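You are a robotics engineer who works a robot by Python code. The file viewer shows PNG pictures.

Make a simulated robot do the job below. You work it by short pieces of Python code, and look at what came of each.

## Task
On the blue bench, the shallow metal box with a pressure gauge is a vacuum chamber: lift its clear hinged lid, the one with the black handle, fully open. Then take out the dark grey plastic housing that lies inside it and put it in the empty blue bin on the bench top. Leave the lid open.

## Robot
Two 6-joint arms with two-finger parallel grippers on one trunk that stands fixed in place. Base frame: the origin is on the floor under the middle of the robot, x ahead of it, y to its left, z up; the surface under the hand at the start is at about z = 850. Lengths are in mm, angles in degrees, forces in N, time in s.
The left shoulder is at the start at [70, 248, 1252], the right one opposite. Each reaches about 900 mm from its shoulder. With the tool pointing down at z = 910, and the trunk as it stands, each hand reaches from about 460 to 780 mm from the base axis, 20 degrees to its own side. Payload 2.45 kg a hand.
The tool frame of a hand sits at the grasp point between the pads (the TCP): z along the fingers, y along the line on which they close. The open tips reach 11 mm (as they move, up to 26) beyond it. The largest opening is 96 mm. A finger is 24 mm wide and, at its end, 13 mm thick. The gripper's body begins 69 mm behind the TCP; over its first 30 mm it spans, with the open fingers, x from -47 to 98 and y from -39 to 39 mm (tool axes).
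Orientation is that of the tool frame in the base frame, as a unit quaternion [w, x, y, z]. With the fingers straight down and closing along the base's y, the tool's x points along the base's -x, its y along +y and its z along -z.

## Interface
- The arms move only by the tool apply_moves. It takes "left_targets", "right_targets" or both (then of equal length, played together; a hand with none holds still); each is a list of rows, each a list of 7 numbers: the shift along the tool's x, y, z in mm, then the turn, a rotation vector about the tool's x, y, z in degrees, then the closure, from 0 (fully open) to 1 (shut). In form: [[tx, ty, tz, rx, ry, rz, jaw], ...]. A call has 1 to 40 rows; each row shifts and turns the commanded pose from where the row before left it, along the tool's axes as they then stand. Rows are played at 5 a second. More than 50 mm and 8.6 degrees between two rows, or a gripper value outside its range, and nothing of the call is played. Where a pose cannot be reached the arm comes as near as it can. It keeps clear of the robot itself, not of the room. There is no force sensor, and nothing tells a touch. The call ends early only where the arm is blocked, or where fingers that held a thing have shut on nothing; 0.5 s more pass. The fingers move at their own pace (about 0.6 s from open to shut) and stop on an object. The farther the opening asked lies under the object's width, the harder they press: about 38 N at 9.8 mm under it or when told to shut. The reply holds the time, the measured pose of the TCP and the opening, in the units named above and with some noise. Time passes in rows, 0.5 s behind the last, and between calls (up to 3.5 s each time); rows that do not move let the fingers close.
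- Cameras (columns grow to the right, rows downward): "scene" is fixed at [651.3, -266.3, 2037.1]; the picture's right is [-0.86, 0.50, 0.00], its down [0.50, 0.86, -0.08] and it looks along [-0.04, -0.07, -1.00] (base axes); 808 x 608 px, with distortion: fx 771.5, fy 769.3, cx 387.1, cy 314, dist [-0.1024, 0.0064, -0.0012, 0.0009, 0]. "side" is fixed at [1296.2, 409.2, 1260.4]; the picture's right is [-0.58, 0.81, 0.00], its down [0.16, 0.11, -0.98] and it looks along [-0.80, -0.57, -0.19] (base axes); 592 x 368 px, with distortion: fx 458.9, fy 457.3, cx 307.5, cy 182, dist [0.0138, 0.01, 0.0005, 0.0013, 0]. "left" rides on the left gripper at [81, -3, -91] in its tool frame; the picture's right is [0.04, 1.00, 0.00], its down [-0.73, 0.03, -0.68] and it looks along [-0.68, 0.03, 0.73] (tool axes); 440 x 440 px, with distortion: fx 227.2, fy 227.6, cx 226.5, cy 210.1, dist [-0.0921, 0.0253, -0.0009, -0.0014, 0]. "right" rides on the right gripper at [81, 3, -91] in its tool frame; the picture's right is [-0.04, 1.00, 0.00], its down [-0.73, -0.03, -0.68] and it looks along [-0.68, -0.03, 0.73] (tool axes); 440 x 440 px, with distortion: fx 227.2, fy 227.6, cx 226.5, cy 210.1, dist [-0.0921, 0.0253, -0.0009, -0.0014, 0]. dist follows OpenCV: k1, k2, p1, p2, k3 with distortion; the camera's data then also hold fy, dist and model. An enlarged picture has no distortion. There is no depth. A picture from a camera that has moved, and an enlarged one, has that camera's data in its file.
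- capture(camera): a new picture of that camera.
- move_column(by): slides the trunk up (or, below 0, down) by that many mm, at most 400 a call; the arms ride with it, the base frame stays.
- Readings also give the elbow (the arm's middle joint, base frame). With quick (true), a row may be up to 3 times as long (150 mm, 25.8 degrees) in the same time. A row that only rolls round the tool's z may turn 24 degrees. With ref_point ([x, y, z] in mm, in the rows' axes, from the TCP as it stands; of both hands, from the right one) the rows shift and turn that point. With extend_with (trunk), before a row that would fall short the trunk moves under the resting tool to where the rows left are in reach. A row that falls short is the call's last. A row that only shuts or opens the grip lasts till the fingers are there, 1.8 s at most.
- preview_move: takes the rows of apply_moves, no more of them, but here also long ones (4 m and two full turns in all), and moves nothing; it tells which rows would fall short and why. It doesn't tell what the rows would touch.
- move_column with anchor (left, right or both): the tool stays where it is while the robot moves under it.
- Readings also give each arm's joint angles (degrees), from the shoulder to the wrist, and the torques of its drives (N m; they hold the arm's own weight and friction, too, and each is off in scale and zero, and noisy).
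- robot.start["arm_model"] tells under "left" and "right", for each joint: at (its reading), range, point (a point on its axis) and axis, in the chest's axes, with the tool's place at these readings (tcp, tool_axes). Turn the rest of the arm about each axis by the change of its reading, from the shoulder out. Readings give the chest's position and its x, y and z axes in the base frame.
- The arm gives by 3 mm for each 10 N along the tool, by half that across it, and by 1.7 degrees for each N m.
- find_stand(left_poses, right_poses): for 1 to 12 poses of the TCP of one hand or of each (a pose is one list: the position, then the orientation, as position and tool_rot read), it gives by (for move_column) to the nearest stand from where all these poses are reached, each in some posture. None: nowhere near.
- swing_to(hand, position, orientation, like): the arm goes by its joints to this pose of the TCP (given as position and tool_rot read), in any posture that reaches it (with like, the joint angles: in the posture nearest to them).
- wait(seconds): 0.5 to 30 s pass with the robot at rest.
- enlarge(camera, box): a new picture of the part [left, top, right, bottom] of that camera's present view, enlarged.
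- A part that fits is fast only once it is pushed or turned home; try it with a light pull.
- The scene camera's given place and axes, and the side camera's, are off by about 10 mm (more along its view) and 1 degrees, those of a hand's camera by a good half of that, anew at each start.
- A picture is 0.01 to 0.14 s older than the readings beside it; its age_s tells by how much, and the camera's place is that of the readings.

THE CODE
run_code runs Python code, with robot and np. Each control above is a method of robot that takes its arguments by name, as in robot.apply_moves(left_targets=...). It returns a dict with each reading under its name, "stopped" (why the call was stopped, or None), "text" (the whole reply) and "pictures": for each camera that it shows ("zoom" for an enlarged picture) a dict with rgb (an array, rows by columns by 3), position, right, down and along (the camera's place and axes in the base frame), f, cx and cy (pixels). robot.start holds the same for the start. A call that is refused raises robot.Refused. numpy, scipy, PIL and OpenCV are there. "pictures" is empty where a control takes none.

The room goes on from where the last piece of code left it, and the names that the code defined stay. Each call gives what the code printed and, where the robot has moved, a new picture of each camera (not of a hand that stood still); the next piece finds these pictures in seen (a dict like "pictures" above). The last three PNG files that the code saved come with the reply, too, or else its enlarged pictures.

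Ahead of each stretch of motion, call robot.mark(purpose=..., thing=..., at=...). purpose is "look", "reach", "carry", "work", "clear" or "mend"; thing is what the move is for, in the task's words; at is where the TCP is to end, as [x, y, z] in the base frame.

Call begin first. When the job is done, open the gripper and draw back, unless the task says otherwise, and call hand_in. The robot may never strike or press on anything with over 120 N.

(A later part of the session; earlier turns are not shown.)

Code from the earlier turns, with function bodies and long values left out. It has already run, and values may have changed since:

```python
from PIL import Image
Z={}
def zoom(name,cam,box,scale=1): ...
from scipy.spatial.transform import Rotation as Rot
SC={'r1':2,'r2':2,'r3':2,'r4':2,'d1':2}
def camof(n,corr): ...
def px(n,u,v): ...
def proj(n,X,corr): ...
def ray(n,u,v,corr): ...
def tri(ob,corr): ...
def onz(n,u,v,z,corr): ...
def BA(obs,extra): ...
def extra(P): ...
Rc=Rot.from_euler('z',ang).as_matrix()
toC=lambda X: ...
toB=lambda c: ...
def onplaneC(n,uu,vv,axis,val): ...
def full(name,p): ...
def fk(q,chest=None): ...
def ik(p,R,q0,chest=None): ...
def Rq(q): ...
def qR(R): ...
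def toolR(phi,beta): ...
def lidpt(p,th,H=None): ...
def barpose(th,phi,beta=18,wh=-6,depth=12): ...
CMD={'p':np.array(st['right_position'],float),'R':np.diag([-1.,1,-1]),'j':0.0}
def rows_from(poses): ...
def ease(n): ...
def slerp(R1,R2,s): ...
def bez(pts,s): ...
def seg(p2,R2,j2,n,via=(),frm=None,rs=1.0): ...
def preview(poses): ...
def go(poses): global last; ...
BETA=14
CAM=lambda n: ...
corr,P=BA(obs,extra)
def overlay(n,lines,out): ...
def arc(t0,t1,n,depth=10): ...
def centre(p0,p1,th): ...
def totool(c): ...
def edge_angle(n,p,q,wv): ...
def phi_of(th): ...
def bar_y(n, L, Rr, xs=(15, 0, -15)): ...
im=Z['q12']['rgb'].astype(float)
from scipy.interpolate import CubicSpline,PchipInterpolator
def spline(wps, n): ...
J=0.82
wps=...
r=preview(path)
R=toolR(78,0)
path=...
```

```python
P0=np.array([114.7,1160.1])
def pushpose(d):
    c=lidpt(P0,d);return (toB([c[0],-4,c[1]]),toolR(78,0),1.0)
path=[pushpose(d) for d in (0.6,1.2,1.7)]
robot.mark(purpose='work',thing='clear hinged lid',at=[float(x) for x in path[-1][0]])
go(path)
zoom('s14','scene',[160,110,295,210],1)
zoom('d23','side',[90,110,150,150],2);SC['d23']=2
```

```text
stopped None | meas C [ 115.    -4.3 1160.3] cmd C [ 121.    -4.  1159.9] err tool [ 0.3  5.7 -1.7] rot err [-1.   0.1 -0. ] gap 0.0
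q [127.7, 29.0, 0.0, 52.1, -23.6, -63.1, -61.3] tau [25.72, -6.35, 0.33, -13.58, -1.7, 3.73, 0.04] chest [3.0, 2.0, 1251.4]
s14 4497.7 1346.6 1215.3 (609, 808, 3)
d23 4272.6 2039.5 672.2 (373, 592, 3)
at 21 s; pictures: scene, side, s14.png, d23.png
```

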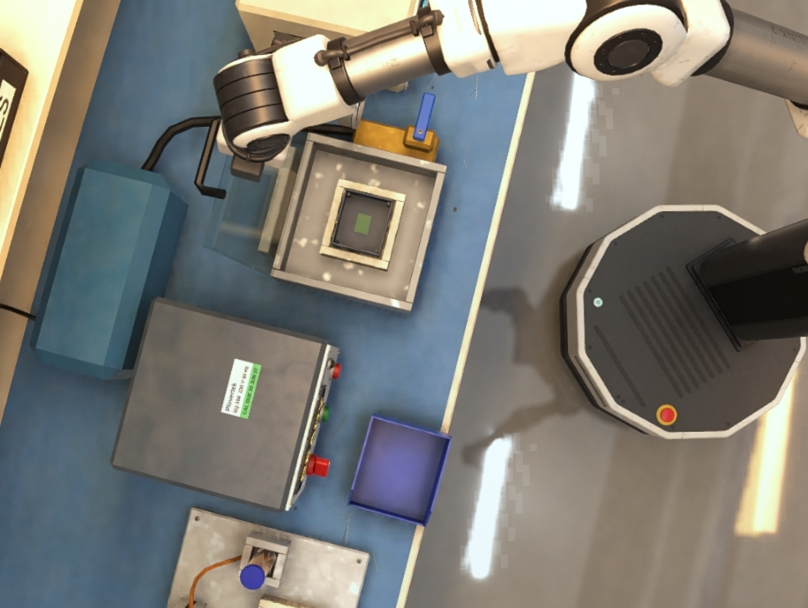

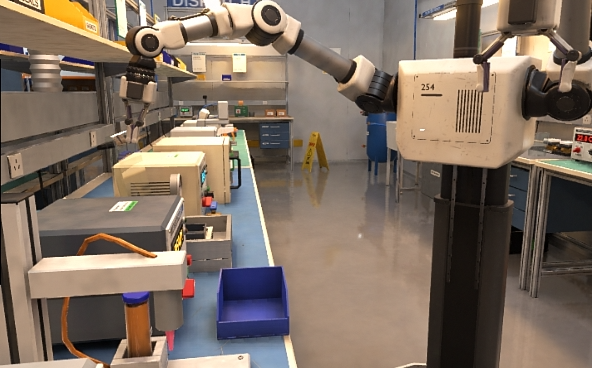

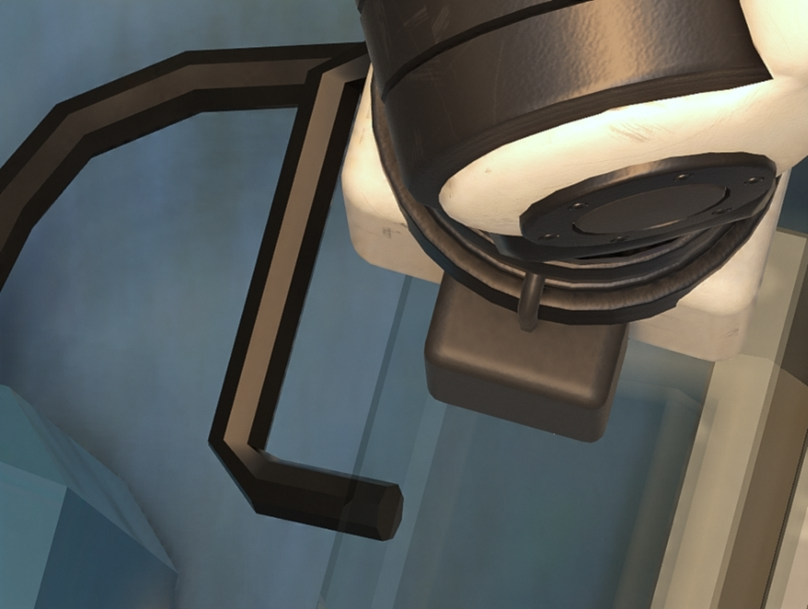

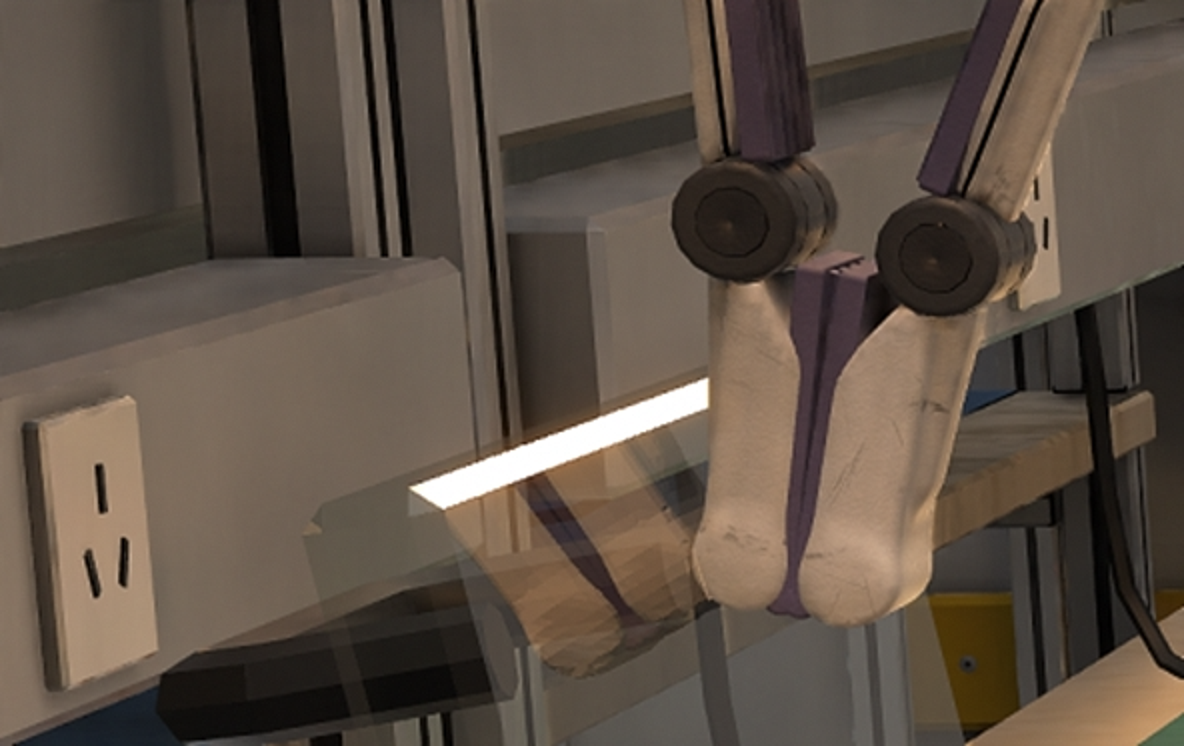

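```python
H={'bg':[('q2',138,240),('s9',595,231),('q4',389,58),('r3',388,157)],
'fg':[('q2',446,290),('s9',733,266),('d9',600,622),('q4',549,67)],
'fl':[('q2',486,626),('s9',694,424),('d9',584,697)],
'bl':[('q2',258,575),('s9',556,389),('r3',652,353)]}
HP={}
for k,ob in H.items():
    X=tri(ob,corr);HP[k]=toC(X);print(k,toC(X),[proj(n,X,corr)-px(n,a,b) for n,a,b in ob])
print(np.mean(list(HP.values()),0))
X=tri([('q2',540,167),('s9',768,251),('d9',648,647)],corr);print('nest fg',toC(X))
print('nest inner',[onplaneC('s9',a,b,2,909) for a,b in [(590,228),(743,266),(699,437),(548,399)]])
print('nest side lines',onplaneC('q2',548,152,1,-57.5),onplaneC('q2',582,115,1,-57.5),onplaneC('q2',540,167,1,-57.5))
print('bin',[toC(tri(o,corr)) for o in ([('s4',192,464),('d5',274,547)],[('s4',508,553),('d5',875,511)],[('s4',293,102),('d5',306,113)],[('s4',612,192),('d5',822,90)])])
print('controller',toC(tri([('s6',503,461),('d9',431,432)],corr)),toC(tri([('s4',123,285),('d5',88,200)],corr)))
```

```text
bg [ 30.5 -41.5 924.4] [array([1.1, 0.2]), array([0.7, 0.7]), array([-0.6, -0.2]), array([-0.6,  0.3])]
fg [-42.5 -41.2 924.7] [array([-0.4, -1.3]), array([0.5, 0.3]), array([1.3, 0.1]), array([-1.3,  0.6])]
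fl [-42.   42.4 923.7] [array([0.5, 0.5]), array([-1.3, -0.8]), array([0.7, 0.2])]
bl [ 30.3  42.6 924.5] [array([0.9, 0.4]), array([-0.6,  0.3]), array([-1. , -0.3])]
[ -5.9   0.6 924.3]
nest fg [-57.2 -56.8 910. ]
nest inner [array([ 35.7, -46. , 909. ]), array([-46.4, -45.8, 909. ]), array([-46.1,  46.5, 909. ]), array([ 34.6,  46.3, 909. ])]
nest side lines [-56.8 -57.5 903.6] [-56.2 -57.5 883.8] [-58.1 -57.5 910.8]
bin [array([-84.3, 410.8, 886.2]), array([-204.8,  413.5,  886. ]), array([-88. , 270.7, 922. ]), array([-207.8,  273.9,  921.8])]
controller [ -20.6  190.7 1046.5] [-45.4 347.1 935.3]
at 21 s; pictures: none, as the robot has not moved
```

```python
print('gauge top rim',toC(tri([('d8',250,101),('s0',410,85)],corr)))
print('gauge',[onplaneC('s0',a,b,2,1025) for a,b in [(420,45),(397,158),(376,40),(358,146)]],onplaneC('d8',274,190,1,-175),onplaneC('d8',243,190,1,-112))
Rg=toolR(90,0);HC=np.array([-5.9,0.6])
wps=[(toB([85,-3.5,1155]),toolR(79,0),1.0),(toB([35,-2,1120]),toolR(84,0),0.6),(toB([2,0,1060]),toolR(89,0),0.15),(toB([HC[0],HC[1],1010]),Rg,0.04),(toB([HC[0],HC[1],975]),Rg,0.04)]
path=spline(wps,13)
preview(path+seg(toB([*HC,932]),Rg,0.04,4,frm=path[-1]))
q=last['right_joint angles']
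for pp,RR,j in path+seg(toB([*HC,932]),Rg,0.04,3,frm=path[-1]):
    q,e=ik(pp,RR,q);print(toC(pp),round(j,2),q,round(e,1))
```

```text
gauge top rim [  29.3 -143.7 1039.1]
gauge [array([  28.6, -174.2, 1025. ]), array([  25. , -103.2, 1025. ]), array([  55.3, -170.8, 1025. ]), array([  49.6, -104.7, 1025. ])] [  28.9 -175.   999.6] [  32.2 -112.  1012.5]
rows 17 max step 29.8 2.4
every row is in reach
[ 116.5   -4.  1159.8] 1.0 [127.6  28.8   0.   52.4 -24.  -61.9 -60.7] 0.0
[ 104.4   -3.8 1158.7] 1.0 [130.   28.9   0.   57.1 -25.7 -60.1 -58.6] 0.0
[  87.1   -3.5 1155.5] 1.0 [132.7  29.1   0.   62.9 -27.6 -58.1 -55.9] 0.0
[  66.5   -3.1 1147.1] 0.87 [134.9  29.3   0.   68.5 -28.9 -56.3 -53.4] 0.0
[  44.8   -2.4 1130.2] 0.69 [135.6  29.6   0.   73.3 -29.  -54.8 -51.7] 0.0
[  26.6   -1.6 1109.6] 0.51 [135.3  29.8   0.   76.8 -28.5 -53.2 -50.8] 0.0
[  11.1   -0.6 1084.1] 0.32 [133.8  29.9   0.   79.3 -27.4 -51.4 -50.6] 0.0
[   1.4    0.  1057.5] 0.14 [131.5  29.9   0.   80.7 -26.5 -49.  -50.7] 0.0
[  -4.     0.5 1031.9] 0.09 [129.   29.9   0.   81.5 -25.8 -46.4 -50.8] 0.0
[  -5.9    0.6 1009. ] 0.04 [126.4  29.8   0.   81.5 -25.1 -44.  -51.2] 0.0
[ -5.9   0.6 991.1] 0.04 [124.2  29.6   0.   81.  -24.4 -42.2 -51.7] 0.0
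[ -5.9   0.6 979.3] 0.04 [122.7  29.5   0.   80.7 -23.9 -41.1 -52.1] 0.0
[ -5.9   0.6 975. ] 0.04 [122.2  29.4   0.   80.5 -23.7 -40.7 -52.2] 0.0
[ -5.9   0.6 963.9] 0.04 [120.7  29.3   0.   80.1 -23.  -39.6 -52.7] 0.0
[ -5.9   0.6 943.1] 0.04 [118.   28.9   0.   79.1 -21.7 -37.8 -53.7] 0.0
[ -5.9   0.6 932. ] 0.04 [116.4  28.7   0.   78.5 -20.8 -36.9 -54.3] 0.0
at 21 s; pictures: scene, side
```

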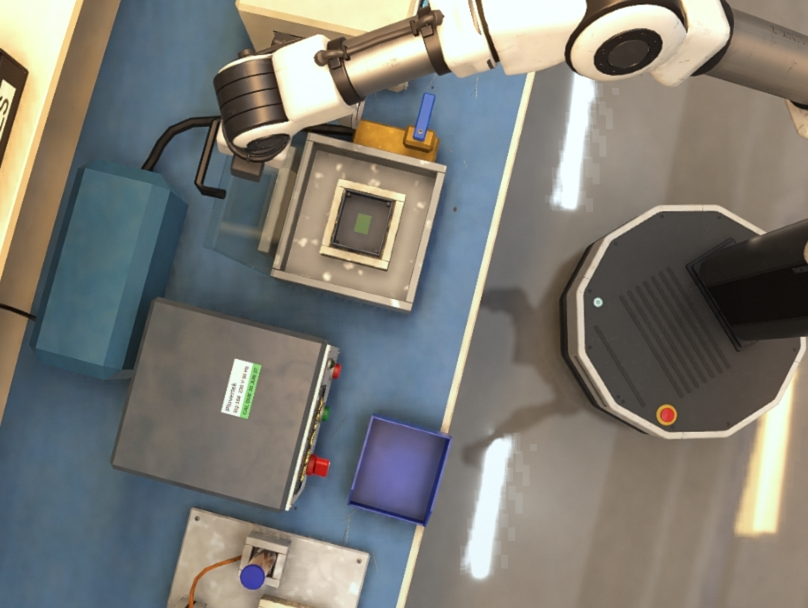

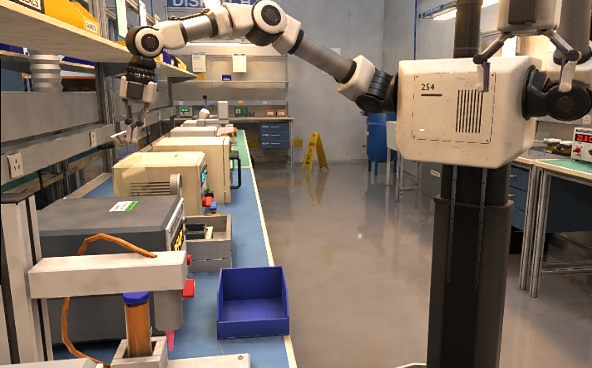

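```python
robot.mark(purpose='reach',thing='dark grey plastic housing',at=[float(x) for x in toB([*HC,932])])
go(path)
zoom('q13','right',[90,70,370,350],2);SC['q13']=2
zoom('d24','side',[150,165,270,255],2);SC['d24']=2
zoom('d25','side',[90,110,150,150],2);SC['d25']=2
overlay('q13',[[HP[k] for k in ('bg','fg','fl','bl','bg')]],'q13.png')
```

```text
stopped None | meas C [ -5.7   0.5 975.7] cmd C [ -5.9   0.6 975. ] err tool [ 0.1 -0.2 -0.7] rot err [-0.   0.1 -0. ] gap 92.2
q [123.1, 30.0, 0.0, 81.8, -24.8, -40.3, -51.5] tau [21.97, -6.67, 0.74, -6.06, 0.07, -0.02, 0.02] chest [4.9, -2.8, 1252.2]
q13 334.9 213.2 219.4 (440, 440, 3)
d24 1896.7 698.8 70.6 (373, 592, 3)
d25 4272.6 2039.5 672.2 (373, 592, 3)
at 24 s; pictures: scene, right, side, d24.png, d25.png, q13.png
```

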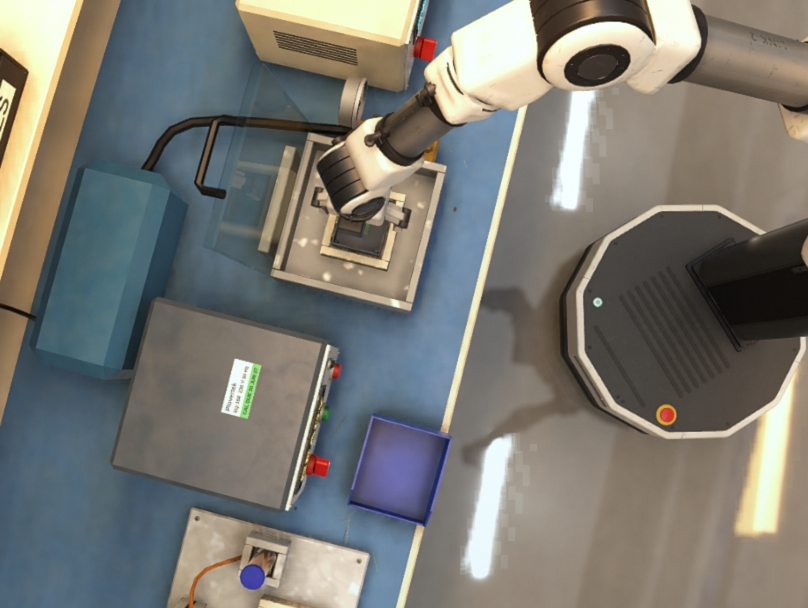

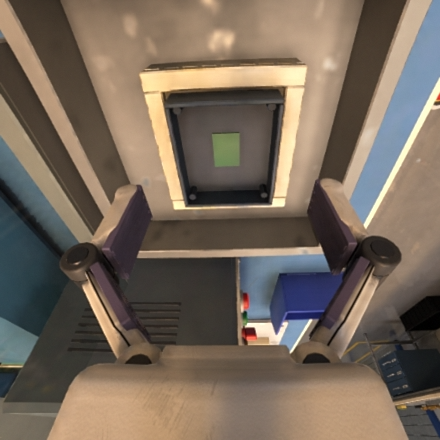

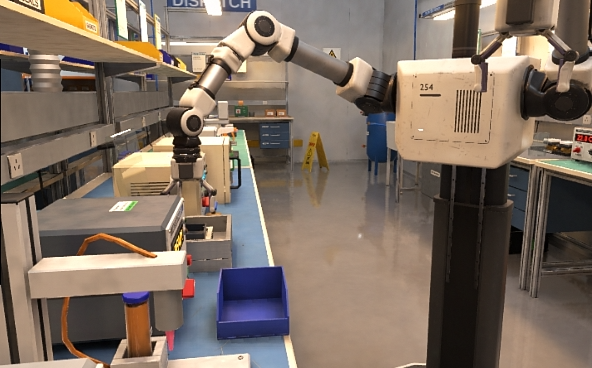

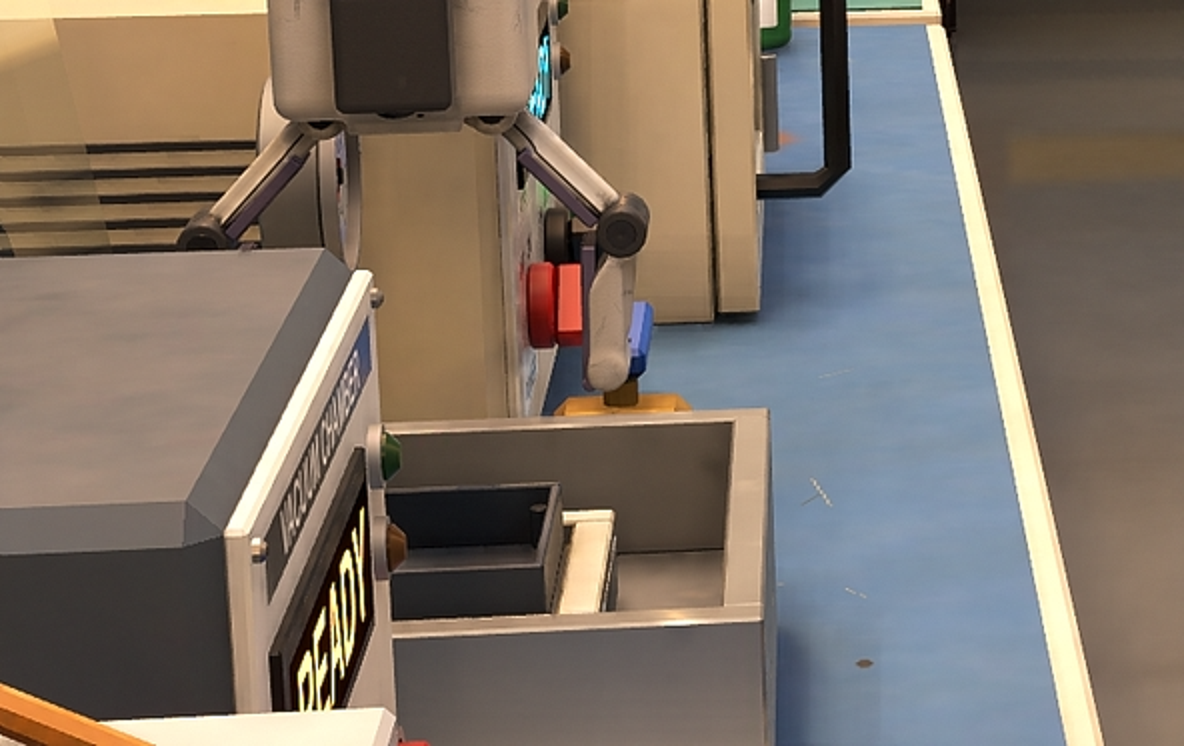

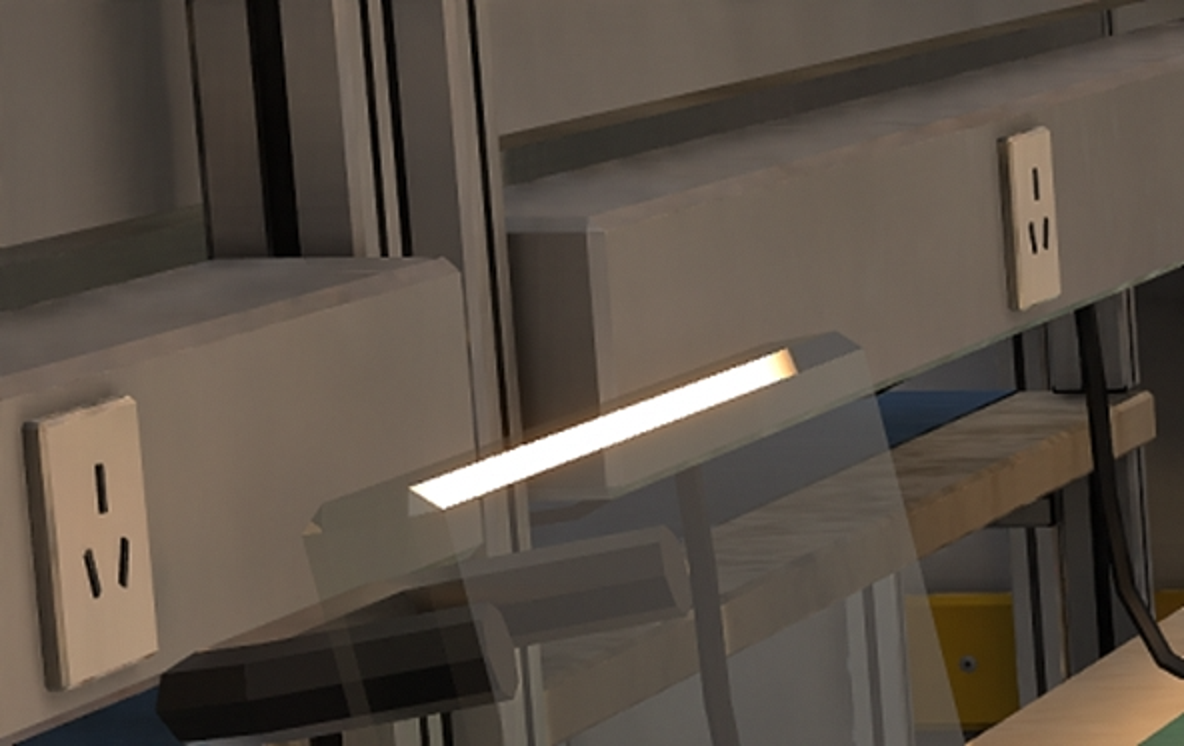

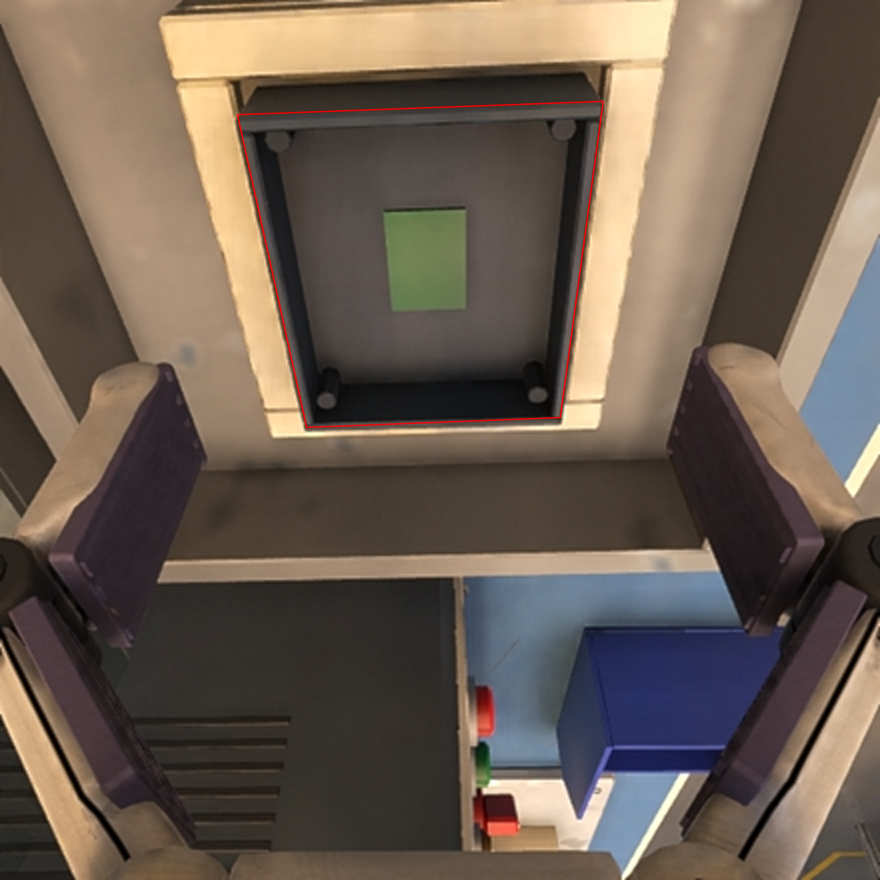

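```python
tip=onplaneC('d24',605,391,1,12.6);print('tip',tip,'nest',onplaneC('d24',612,511,1,-57),'housing',onplaneC('d24',560,484,1,-41.3))
JH=0.325
pg=toB([*HC,932.3])
go(seg(pg,Rg,0.08,4)+[(pg,Rg,JH)])
zoom('q14','right',[90,90,370,370],2);SC['q14']=2
zoom('d26','side',[170,195,250,255],2);SC['d26']=2
```

```text
tip [-59.7  12.6 968.1] nest [-56.4 -57.  910.6] housing [-41.7 -41.3 924.7]
stopped None | meas C [ -5.2  -0.  933.5] cmd C [ -5.9   0.6 932.3] err tool [ 0.6 -0.7 -1.2] rot err [-0.3  0.  -0. ] gap 73.0
q [117.4, 29.3, 0.0, 79.7, -21.8, -36.7, -53.9] tau [22.27, -5.01, 0.52, -5.14, -0.03, 0.03, 0.04] chest [4.9, -2.6, 1252.2]
q14 332.6 213.2 186.8 (440, 440, 3)
d26 2846.4 900.5 -80.9 (373, 592, 3)
at 27 s; pictures: scene, right, side, q14.png, d26.png
```

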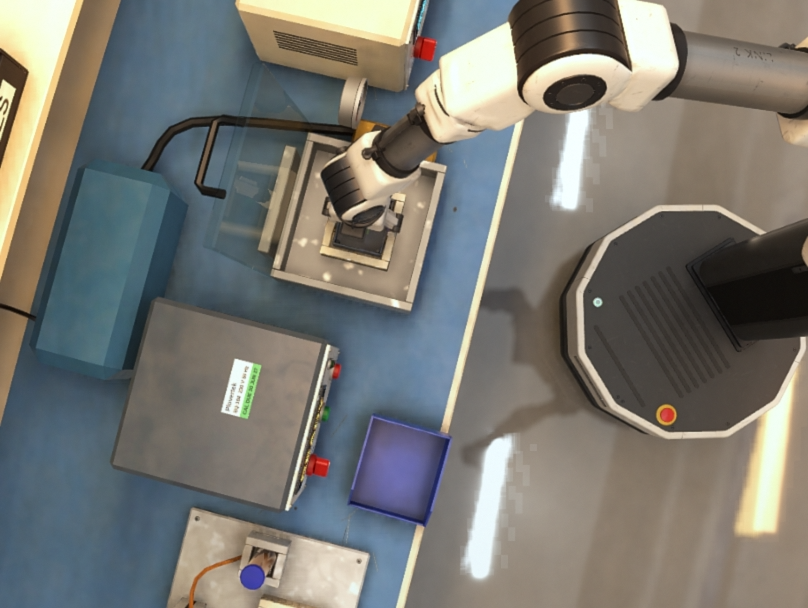

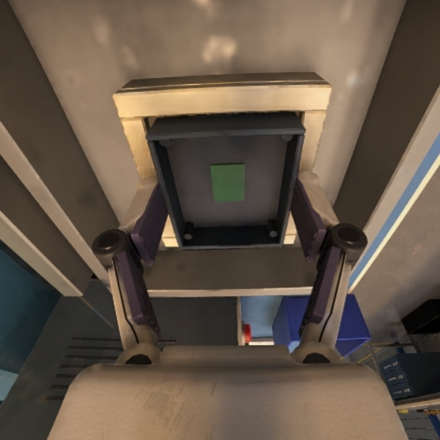

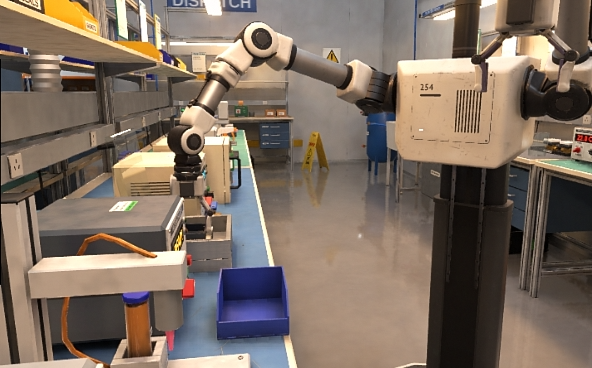

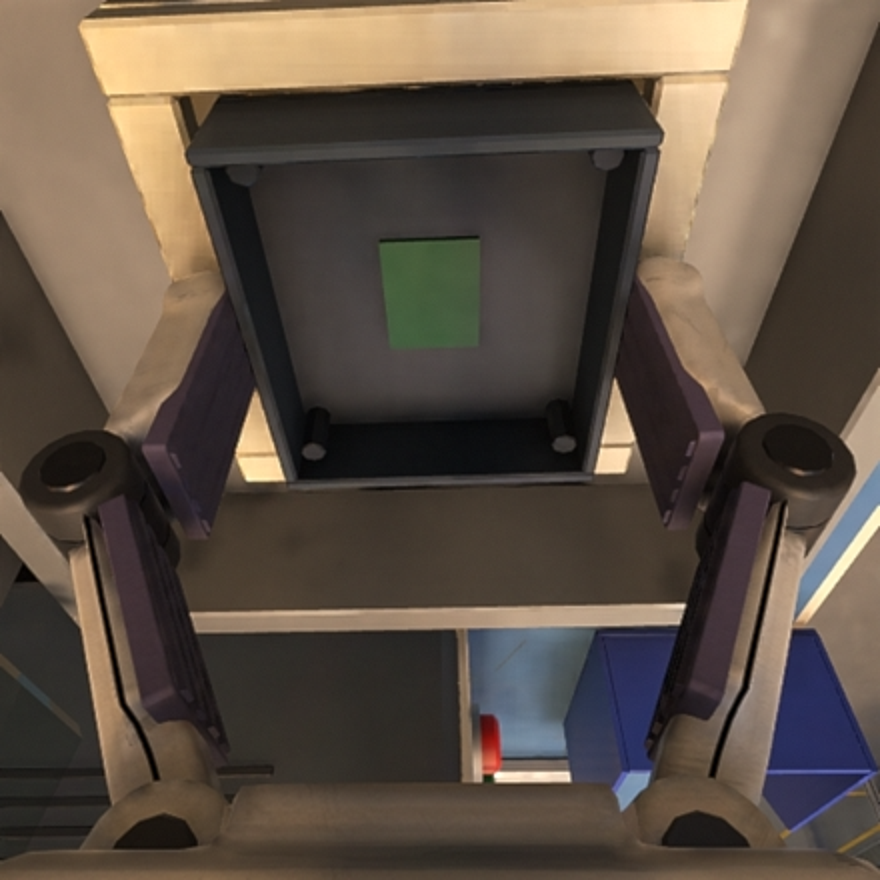

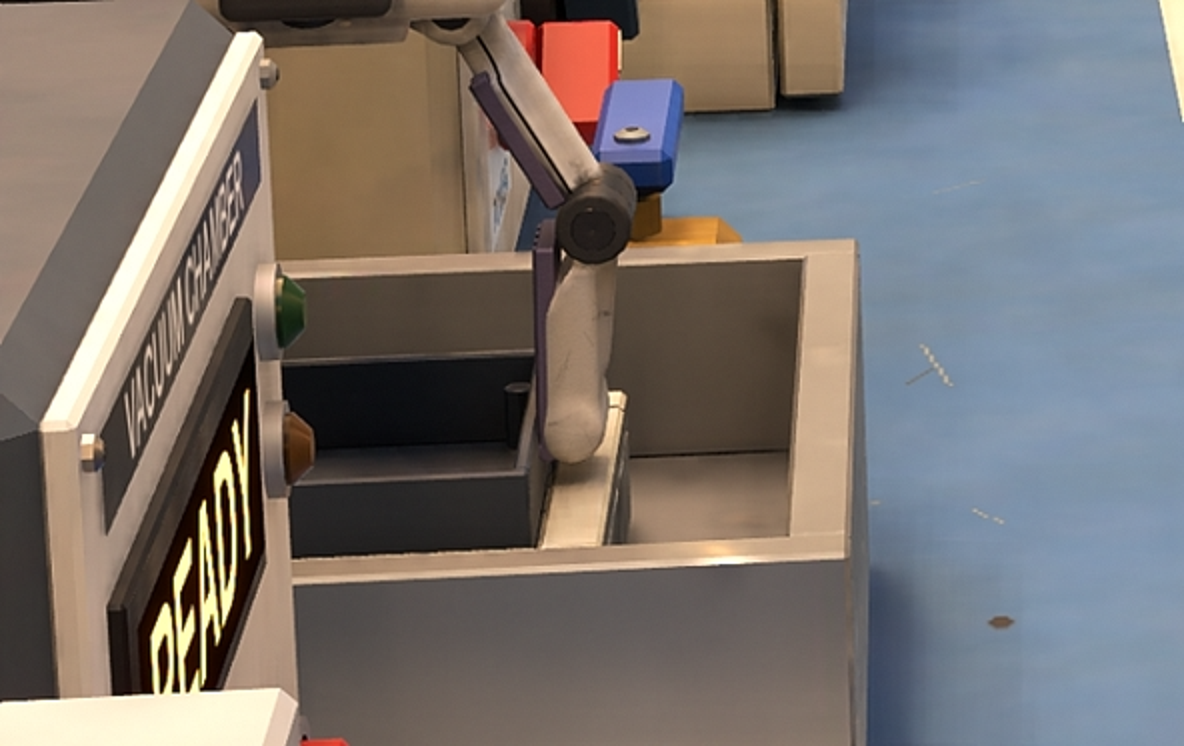

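```python
print('tip',onplaneC('d26',572,463,1,12.6),onplaneC('d26',548,461,1,11.6),'rim',onplaneC('d26',527,475,1,42.4),'knuckle',onplaneC('d26',590,230,1,13),onplaneC('d26',622,230,1,13))
Rb=Rot.from_euler('z',-91.4,degrees=True).as_matrix()@Rg
print(Rc.T@Rb)
BC=np.array([-146.2,342.5])
def Rz(a): return Rot.from_euler('z',a,degrees=True).as_matrix()@Rg
wps=[(toB([*HC,965]),Rg,JH),(toB([-14,4,998]),Rz(-1),JH),(toB([-65,40,1022]),Rz(-14),JH),(toB([-125,125,1026]),Rz(-42),JH),(toB([-146,235,1022]),Rz(-74),JH),(toB([-146.2,320,1008]),Rz(-90),JH),(toB([*BC,978]),Rb,JH)]
path=spline(wps,22)
preview(path+seg(toB([*BC,888]),Rb,JH,5,frm=path[-1]))
q=last['right_joint angles']
for pp,RR,j in path+seg(toB([*BC,888]),Rb,JH,3,frm=path[-1]):
    q,e=ik(pp,RR,q);print(toC(pp),q,round(e,1),fk(q)[2][3])
```

```text
tip [-50.1  12.6 917.1] [-45.4  11.6 917.4] rim [-43.5  42.4 924.2] knuckle [-55.5  13.  964.9] [-61.7  13.  964.7]
[[-1.  0. -0.]
 [ 0.  1. -0.]
 [ 0. -0. -1.]]
rows 27 max step 32.6 9.7
every row is in reach
[ -5.9   0.6 935.2] [116.9  28.7   0.   78.7 -21.1 -37.2 -54.1] 0.0 [ 378.  -429.7 1372.4]
[ -5.9   0.6 943.5] [118.   28.9   0.   79.1 -21.7 -37.8 -53.7] 0.0 [ 375.1 -430.6 1378.2]
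[ -5.9   0.6 956.4] [119.7  29.1   0.   79.8 -22.6 -39.  -53. ] 0.0 [ 370.4 -431.9 1387.1]
[ -6.6   0.9 974. ] [122.1  29.4   0.   80.7 -23.7 -40.5 -52.1] 0.0 [ 363.9 -433.2 1399. ]
[-12.5   3.3 995. ] [125.2  29.3   0.   82.6 -25.  -41.8 -49.7] 0.0 [ 355.8 -432.6 1414.9]
[ -25.1   10.4 1008.1] [127.6  28.2   0.   85.4 -25.7 -41.7 -45.1] 0.0 [ 351.3 -426.8 1428.6]
[ -48.5   26.1 1018.3] [129.8  25.6   0.   89.6 -25.4 -40.2 -36.3] 0.0 [ 350.2 -411.2 1444.5]
[ -70.7   46.  1022.6] [130.7  21.9   0.   92.4 -23.  -38.5 -27.7] 0.0 [ 354.5 -389.1 1455.1]
[ -90.1   69.8 1024.4] [130.7  17.5   0.   93.7 -18.9 -37.2 -19.5] 0.0 [ 362.1 -361.9 1461.2]
[-108.4   96.8 1025.6] [130.2  12.6   0.   93.7 -13.7 -36.6 -11.2] 0.0 [ 370.2 -330.9 1464.2]
[-124.5  124.1 1026. ] [129.5   7.9   0.   92.8  -8.3 -36.7  -2.8] 0.0 [ 377.1 -300.3 1463.8]
[-135.8  153.  1025.6] [128.2   3.5   0.   90.2  -3.6 -38.    6. ] 0.0 [ 384.1 -272.2 1458.5]
[-141.5  184.8 1024.6] [126.   -0.2   0.   85.4   0.2 -40.7  15.7] 0.0 [ 392.2 -247.7 1447.1]
[-144.4  216.3 1023.1] [123.4  -3.2   0.   79.4   2.6 -44.   25.2] 0.0 [ 400.2 -227.9 1432. ]
[-146.7  245.4 1021.3] [120.7  -5.6   0.   73.1   3.9 -47.5  33.4] 0.0 [ 407.5 -212.4 1415.4]
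[-147.2  274.  1018.4] [117.3  -7.4   0.   65.7   4.3 -51.5  41.3] 0.0 [ 415.3 -200.4 1394.6]
[-146.6  298.8 1014.2] [113.6  -8.7   0.   57.9   4.2 -55.5  47.7] 0.0 [ 422.8 -192.  1371.5]
[-146.2  317.2 1009.1] [110.2  -9.5   0.   51.1   3.8 -58.9  51.6] 0.0 [ 428.5 -186.6 1350.1]
[-146.2  329.1 1000.6] [107.2 -10.    0.   45.9   3.4 -61.1  53.6] 0.0 [ 432.7 -183.4 1330.8]
[-146.2  336.8  989. ] [104.3 -10.3   0.   41.8   2.9 -62.4  54.8] 0.0 [ 435.9 -181.6 1312.6]
[-146.2  341.1  980.8] [102.4 -10.5   0.   39.    2.5 -63.2  55.3] 0.0 [ 437.6 -180.7 1300.2]
[-146.2  342.5  978. ] [101.7 -10.5   0.   38.1   2.4 -63.5  55.5] 0.0 [ 438.1 -180.5 1295.9]
[-146.2  342.5  954.7] [ 98.8 -10.4   0.   36.1   1.8 -62.6  55.7] 0.0 [ 440.  -181.1 1277.1]
[-146.2  342.5  911.3] [ 92.3 -10.2   0.   30.    0.5 -62.3  56.2] 0.0 [ 440.9 -182.6 1235.2]
[-146.2  342.5  888. ] [ 87.8 -10.    0.   24.3  -0.4 -63.5  56.4] 0.0 [ 438.6 -183.8 1205.7]
at 27 s; pictures: scene, side
```

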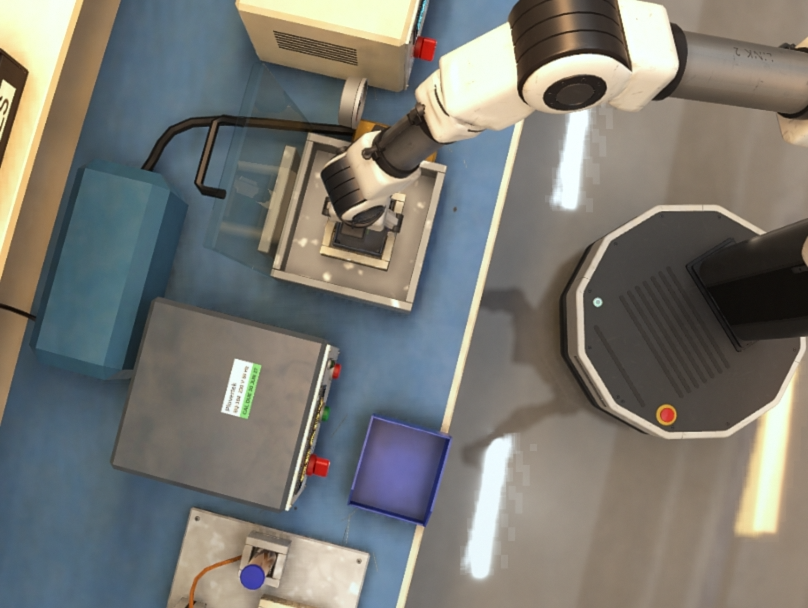

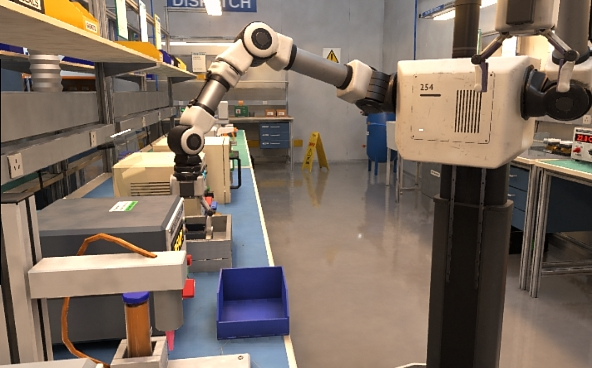

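```python
path=spline(wps,26)
robot.mark(purpose='carry',thing='dark grey plastic housing',at=[float(x) for x in toB([*BC,888])])
go(path)
zoom('q15','right',[90,90,370,370],2);SC['q15']=2
zoom('d27','side',[180,195,330,345],2);SC['d27']=2
zoom('d28','side',[205,215,300,285],2);SC['d28']=2
```

```text
stopped None | meas C [-145.8  342.1  979.5] cmd C [-146.2  342.5  978. ] err tool [-0.4 -0.4 -1.5] rot err [ 0.2  0.2 -0.2] gap 73.0
q [103.5, -10.6, 0.0, 41.6, 2.8, -61.8, 55.1] tau [28.63, 1.2, 0.21, -7.26, 0.05, -0.12, 0.0] chest [5.5, 0.0, 1251.9]
q15 332.6 213.2 186.8 (440, 440, 3)
d27 1140.8 426.4 -32.5 (373, 592, 3)
d28 2442.2 588.5 -176.3 (373, 592, 3)
at 33 s; pictures: scene, right, side, q15.png, d27.png, d28.png
```

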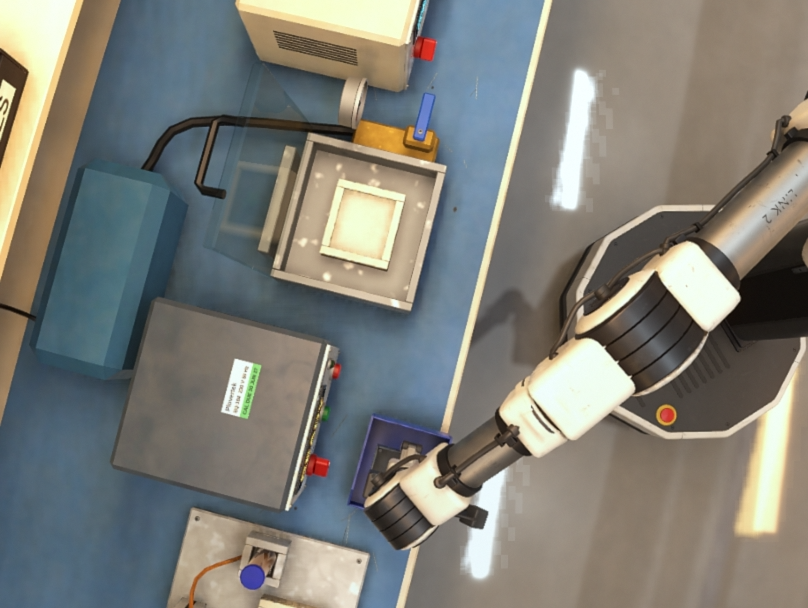

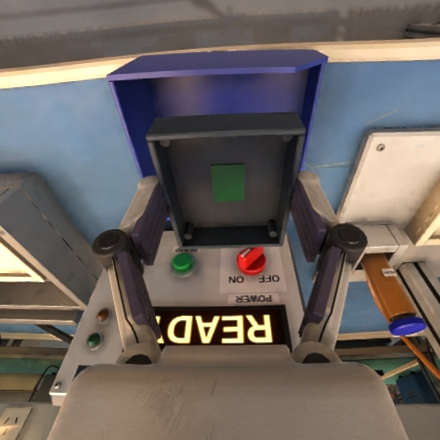

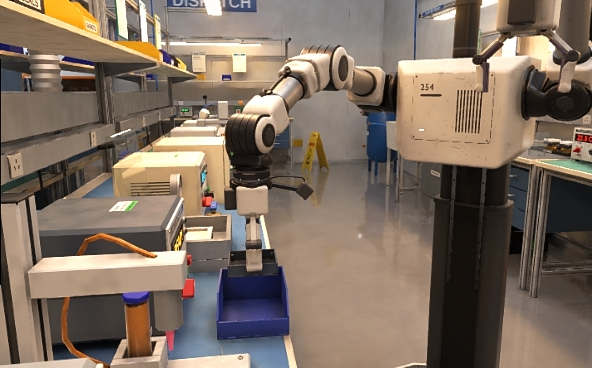

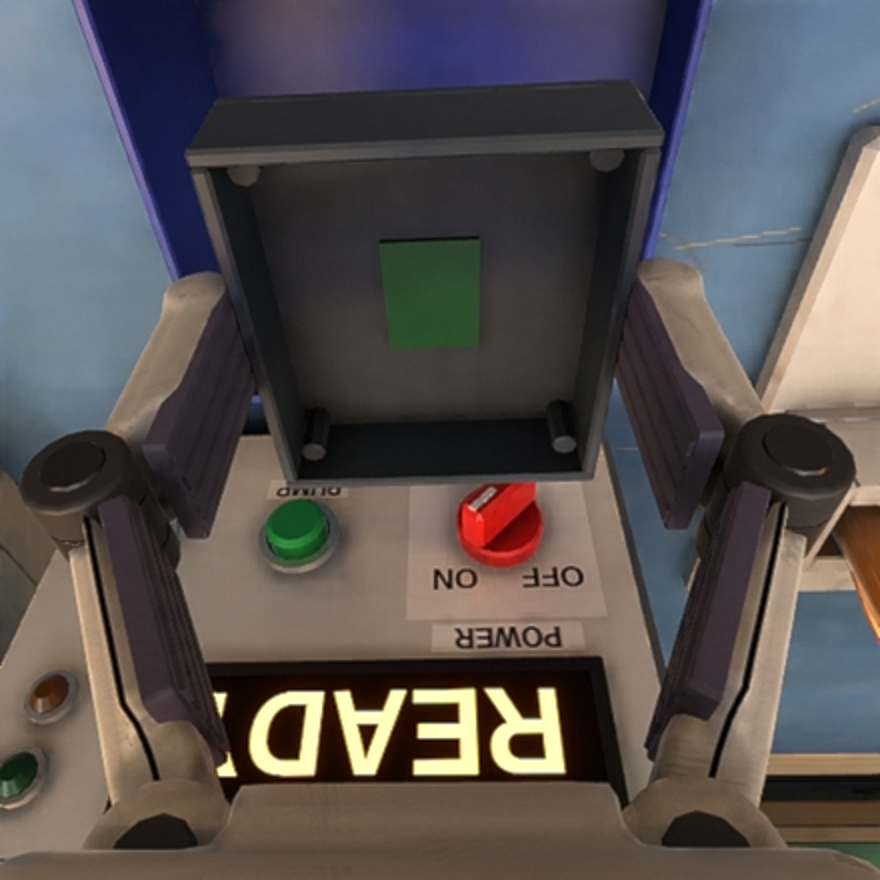

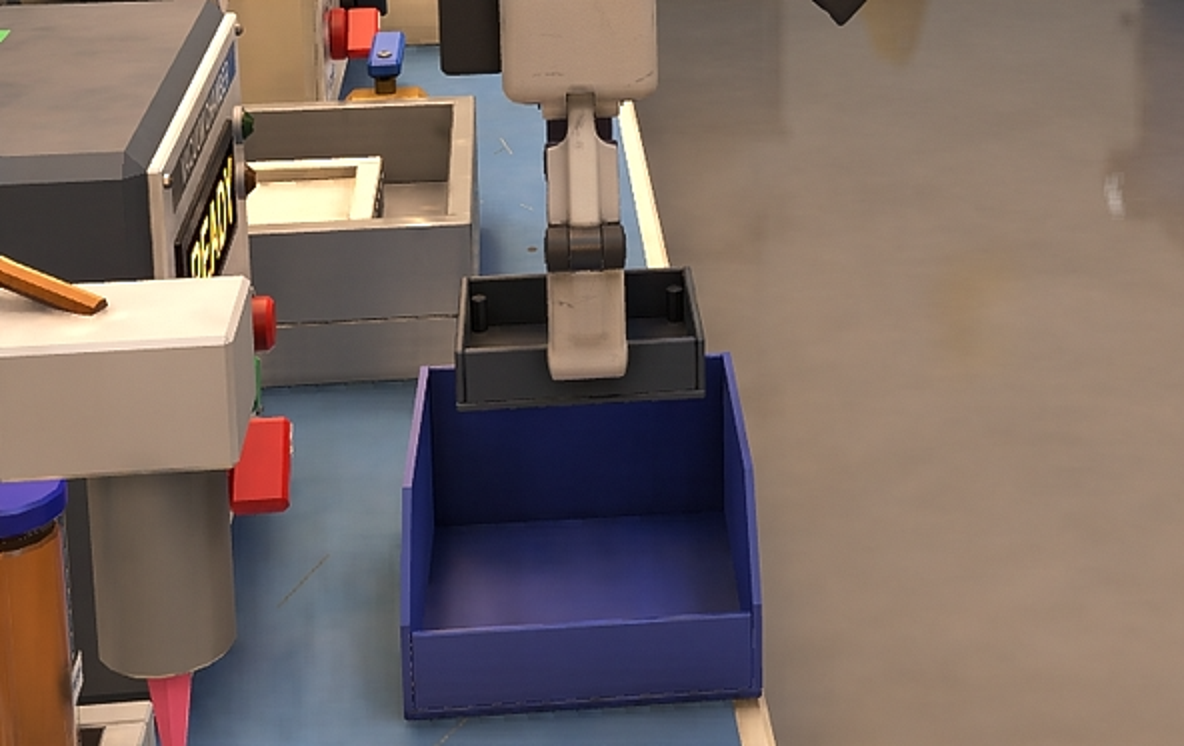

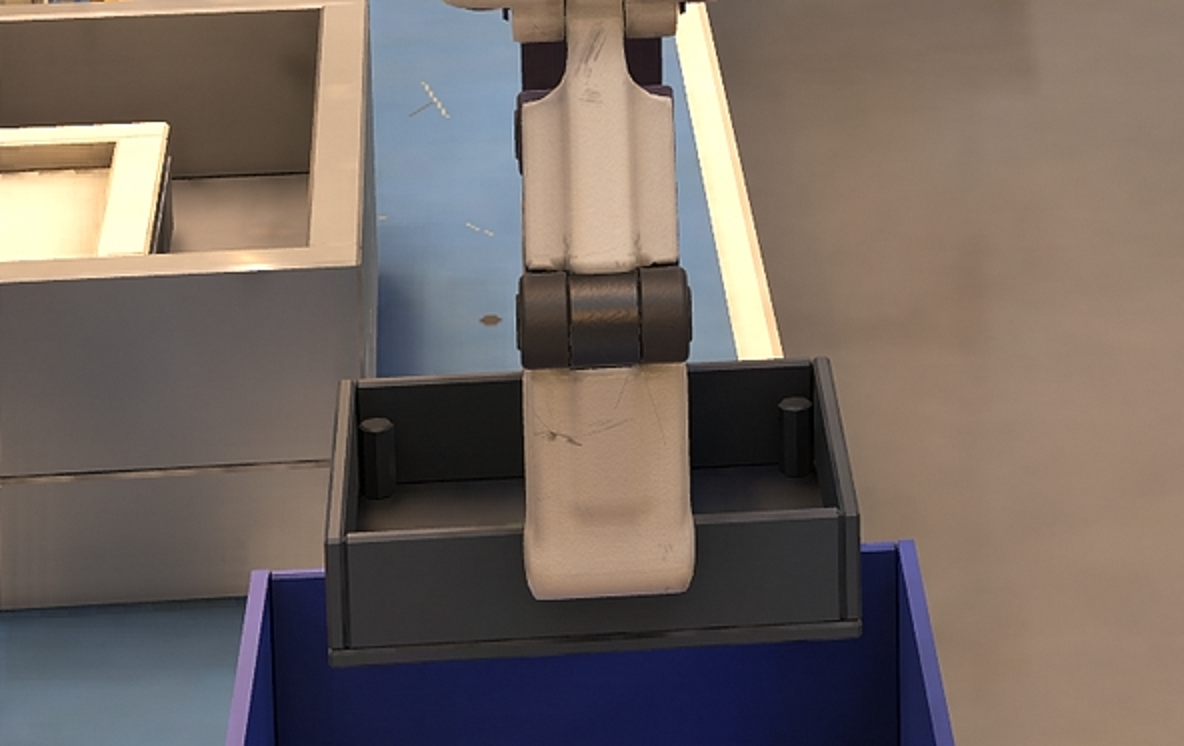

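```python
print('housing near face',[onplaneC('d28',a,b,1,378.6) for a,b in [(325,543),(330,666),(859,514),(861,637)]])
print('bin floor back',onplaneC('d5',330,379,1,273.8),onplaneC('d5',812,353,1,276.8),'bottom front',onplaneC('d5',280,703,1,410.8),onplaneC('d5',875,664,1,413.5))
full('q16',seen['right'])
print('bin in hand cam',onplaneC('q16',101,72,2,922),onplaneC('q16',331,51,2,886))
zoom('q17','right',[90,20,350,280],2);SC['q17']=2
overlay('q17',[[[-88,270.7,922],[-207.8,273.9,922],[-205.3,384,922],[-204.8,413.5,886],[-84.3,410.8,886]],[[-91,274,856.5],[-204.8,277,856.5],[-202,410.5,856.5],[-87,408,856.5]]],'q17.png')
```

```text
housing near face [array([-103.6,  378.6,  968.6]), array([-103.7,  378.6,  947.8]), array([-188.7,  378.6,  968.6]), array([-188.8,  378.6,  947.4])]
bin floor back [-90.8 273.8 856.5] [-204.6  276.8  856.5] bottom front [-84.  410.8 852.2] [-204.   413.5  852. ]
bin in hand cam [-203.5  273.9  922. ] [-200.   415.5  886. ]
q17 356.9 230.0 323.3 (440, 440, 3)
at 33 s; pictures: q17.png
```

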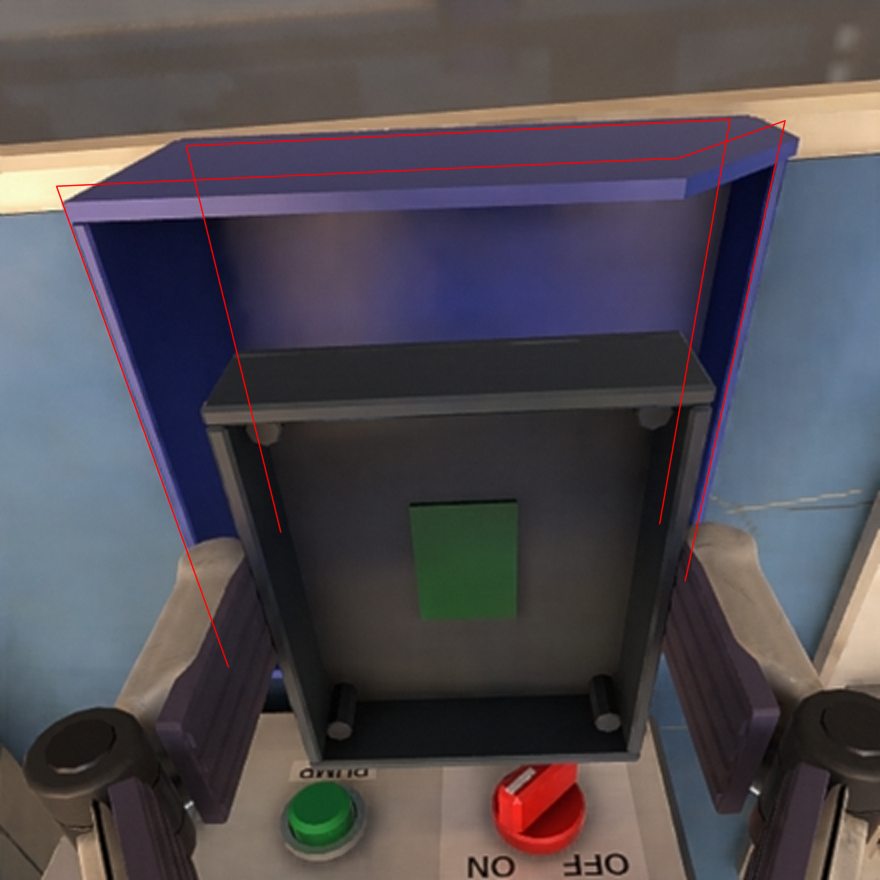

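```python
BC=np.array([-144.8,344.0])
pb=toB([*BC,885.5])
robot.mark(purpose='carry',thing='dark grey plastic housing',at=[float(x) for x in pb])
go(seg(pb,Rb,JH,8))
zoom('q18','right',[40,20,410,390],2);SC['q18']=2
zoom('d29','side',[195,255,315,345],2);SC['d29']=2
```

```text
stopped None | meas C [-144.4  344.3  886.7] cmd C [-144.8  344.   885.5] err tool [-0.4  0.3 -1.2] rot err [ 0.2  0.1 -0.2] gap 73.0
q [88.8, -9.9, 0.0, 26.4, -0.3, -62.2, 56.2] tau [26.41, 0.23, 0.19, -6.39, 0.06, -0.31, 0.01] chest [5.8, 0.6, 1251.7]
q18 247.7 220.5 225.3 (440, 440, 3)
d29 1903.7 513.6 -303.7 (373, 592, 3)
at 35 s; pictures: scene, right, side, q18.png, d29.png
```

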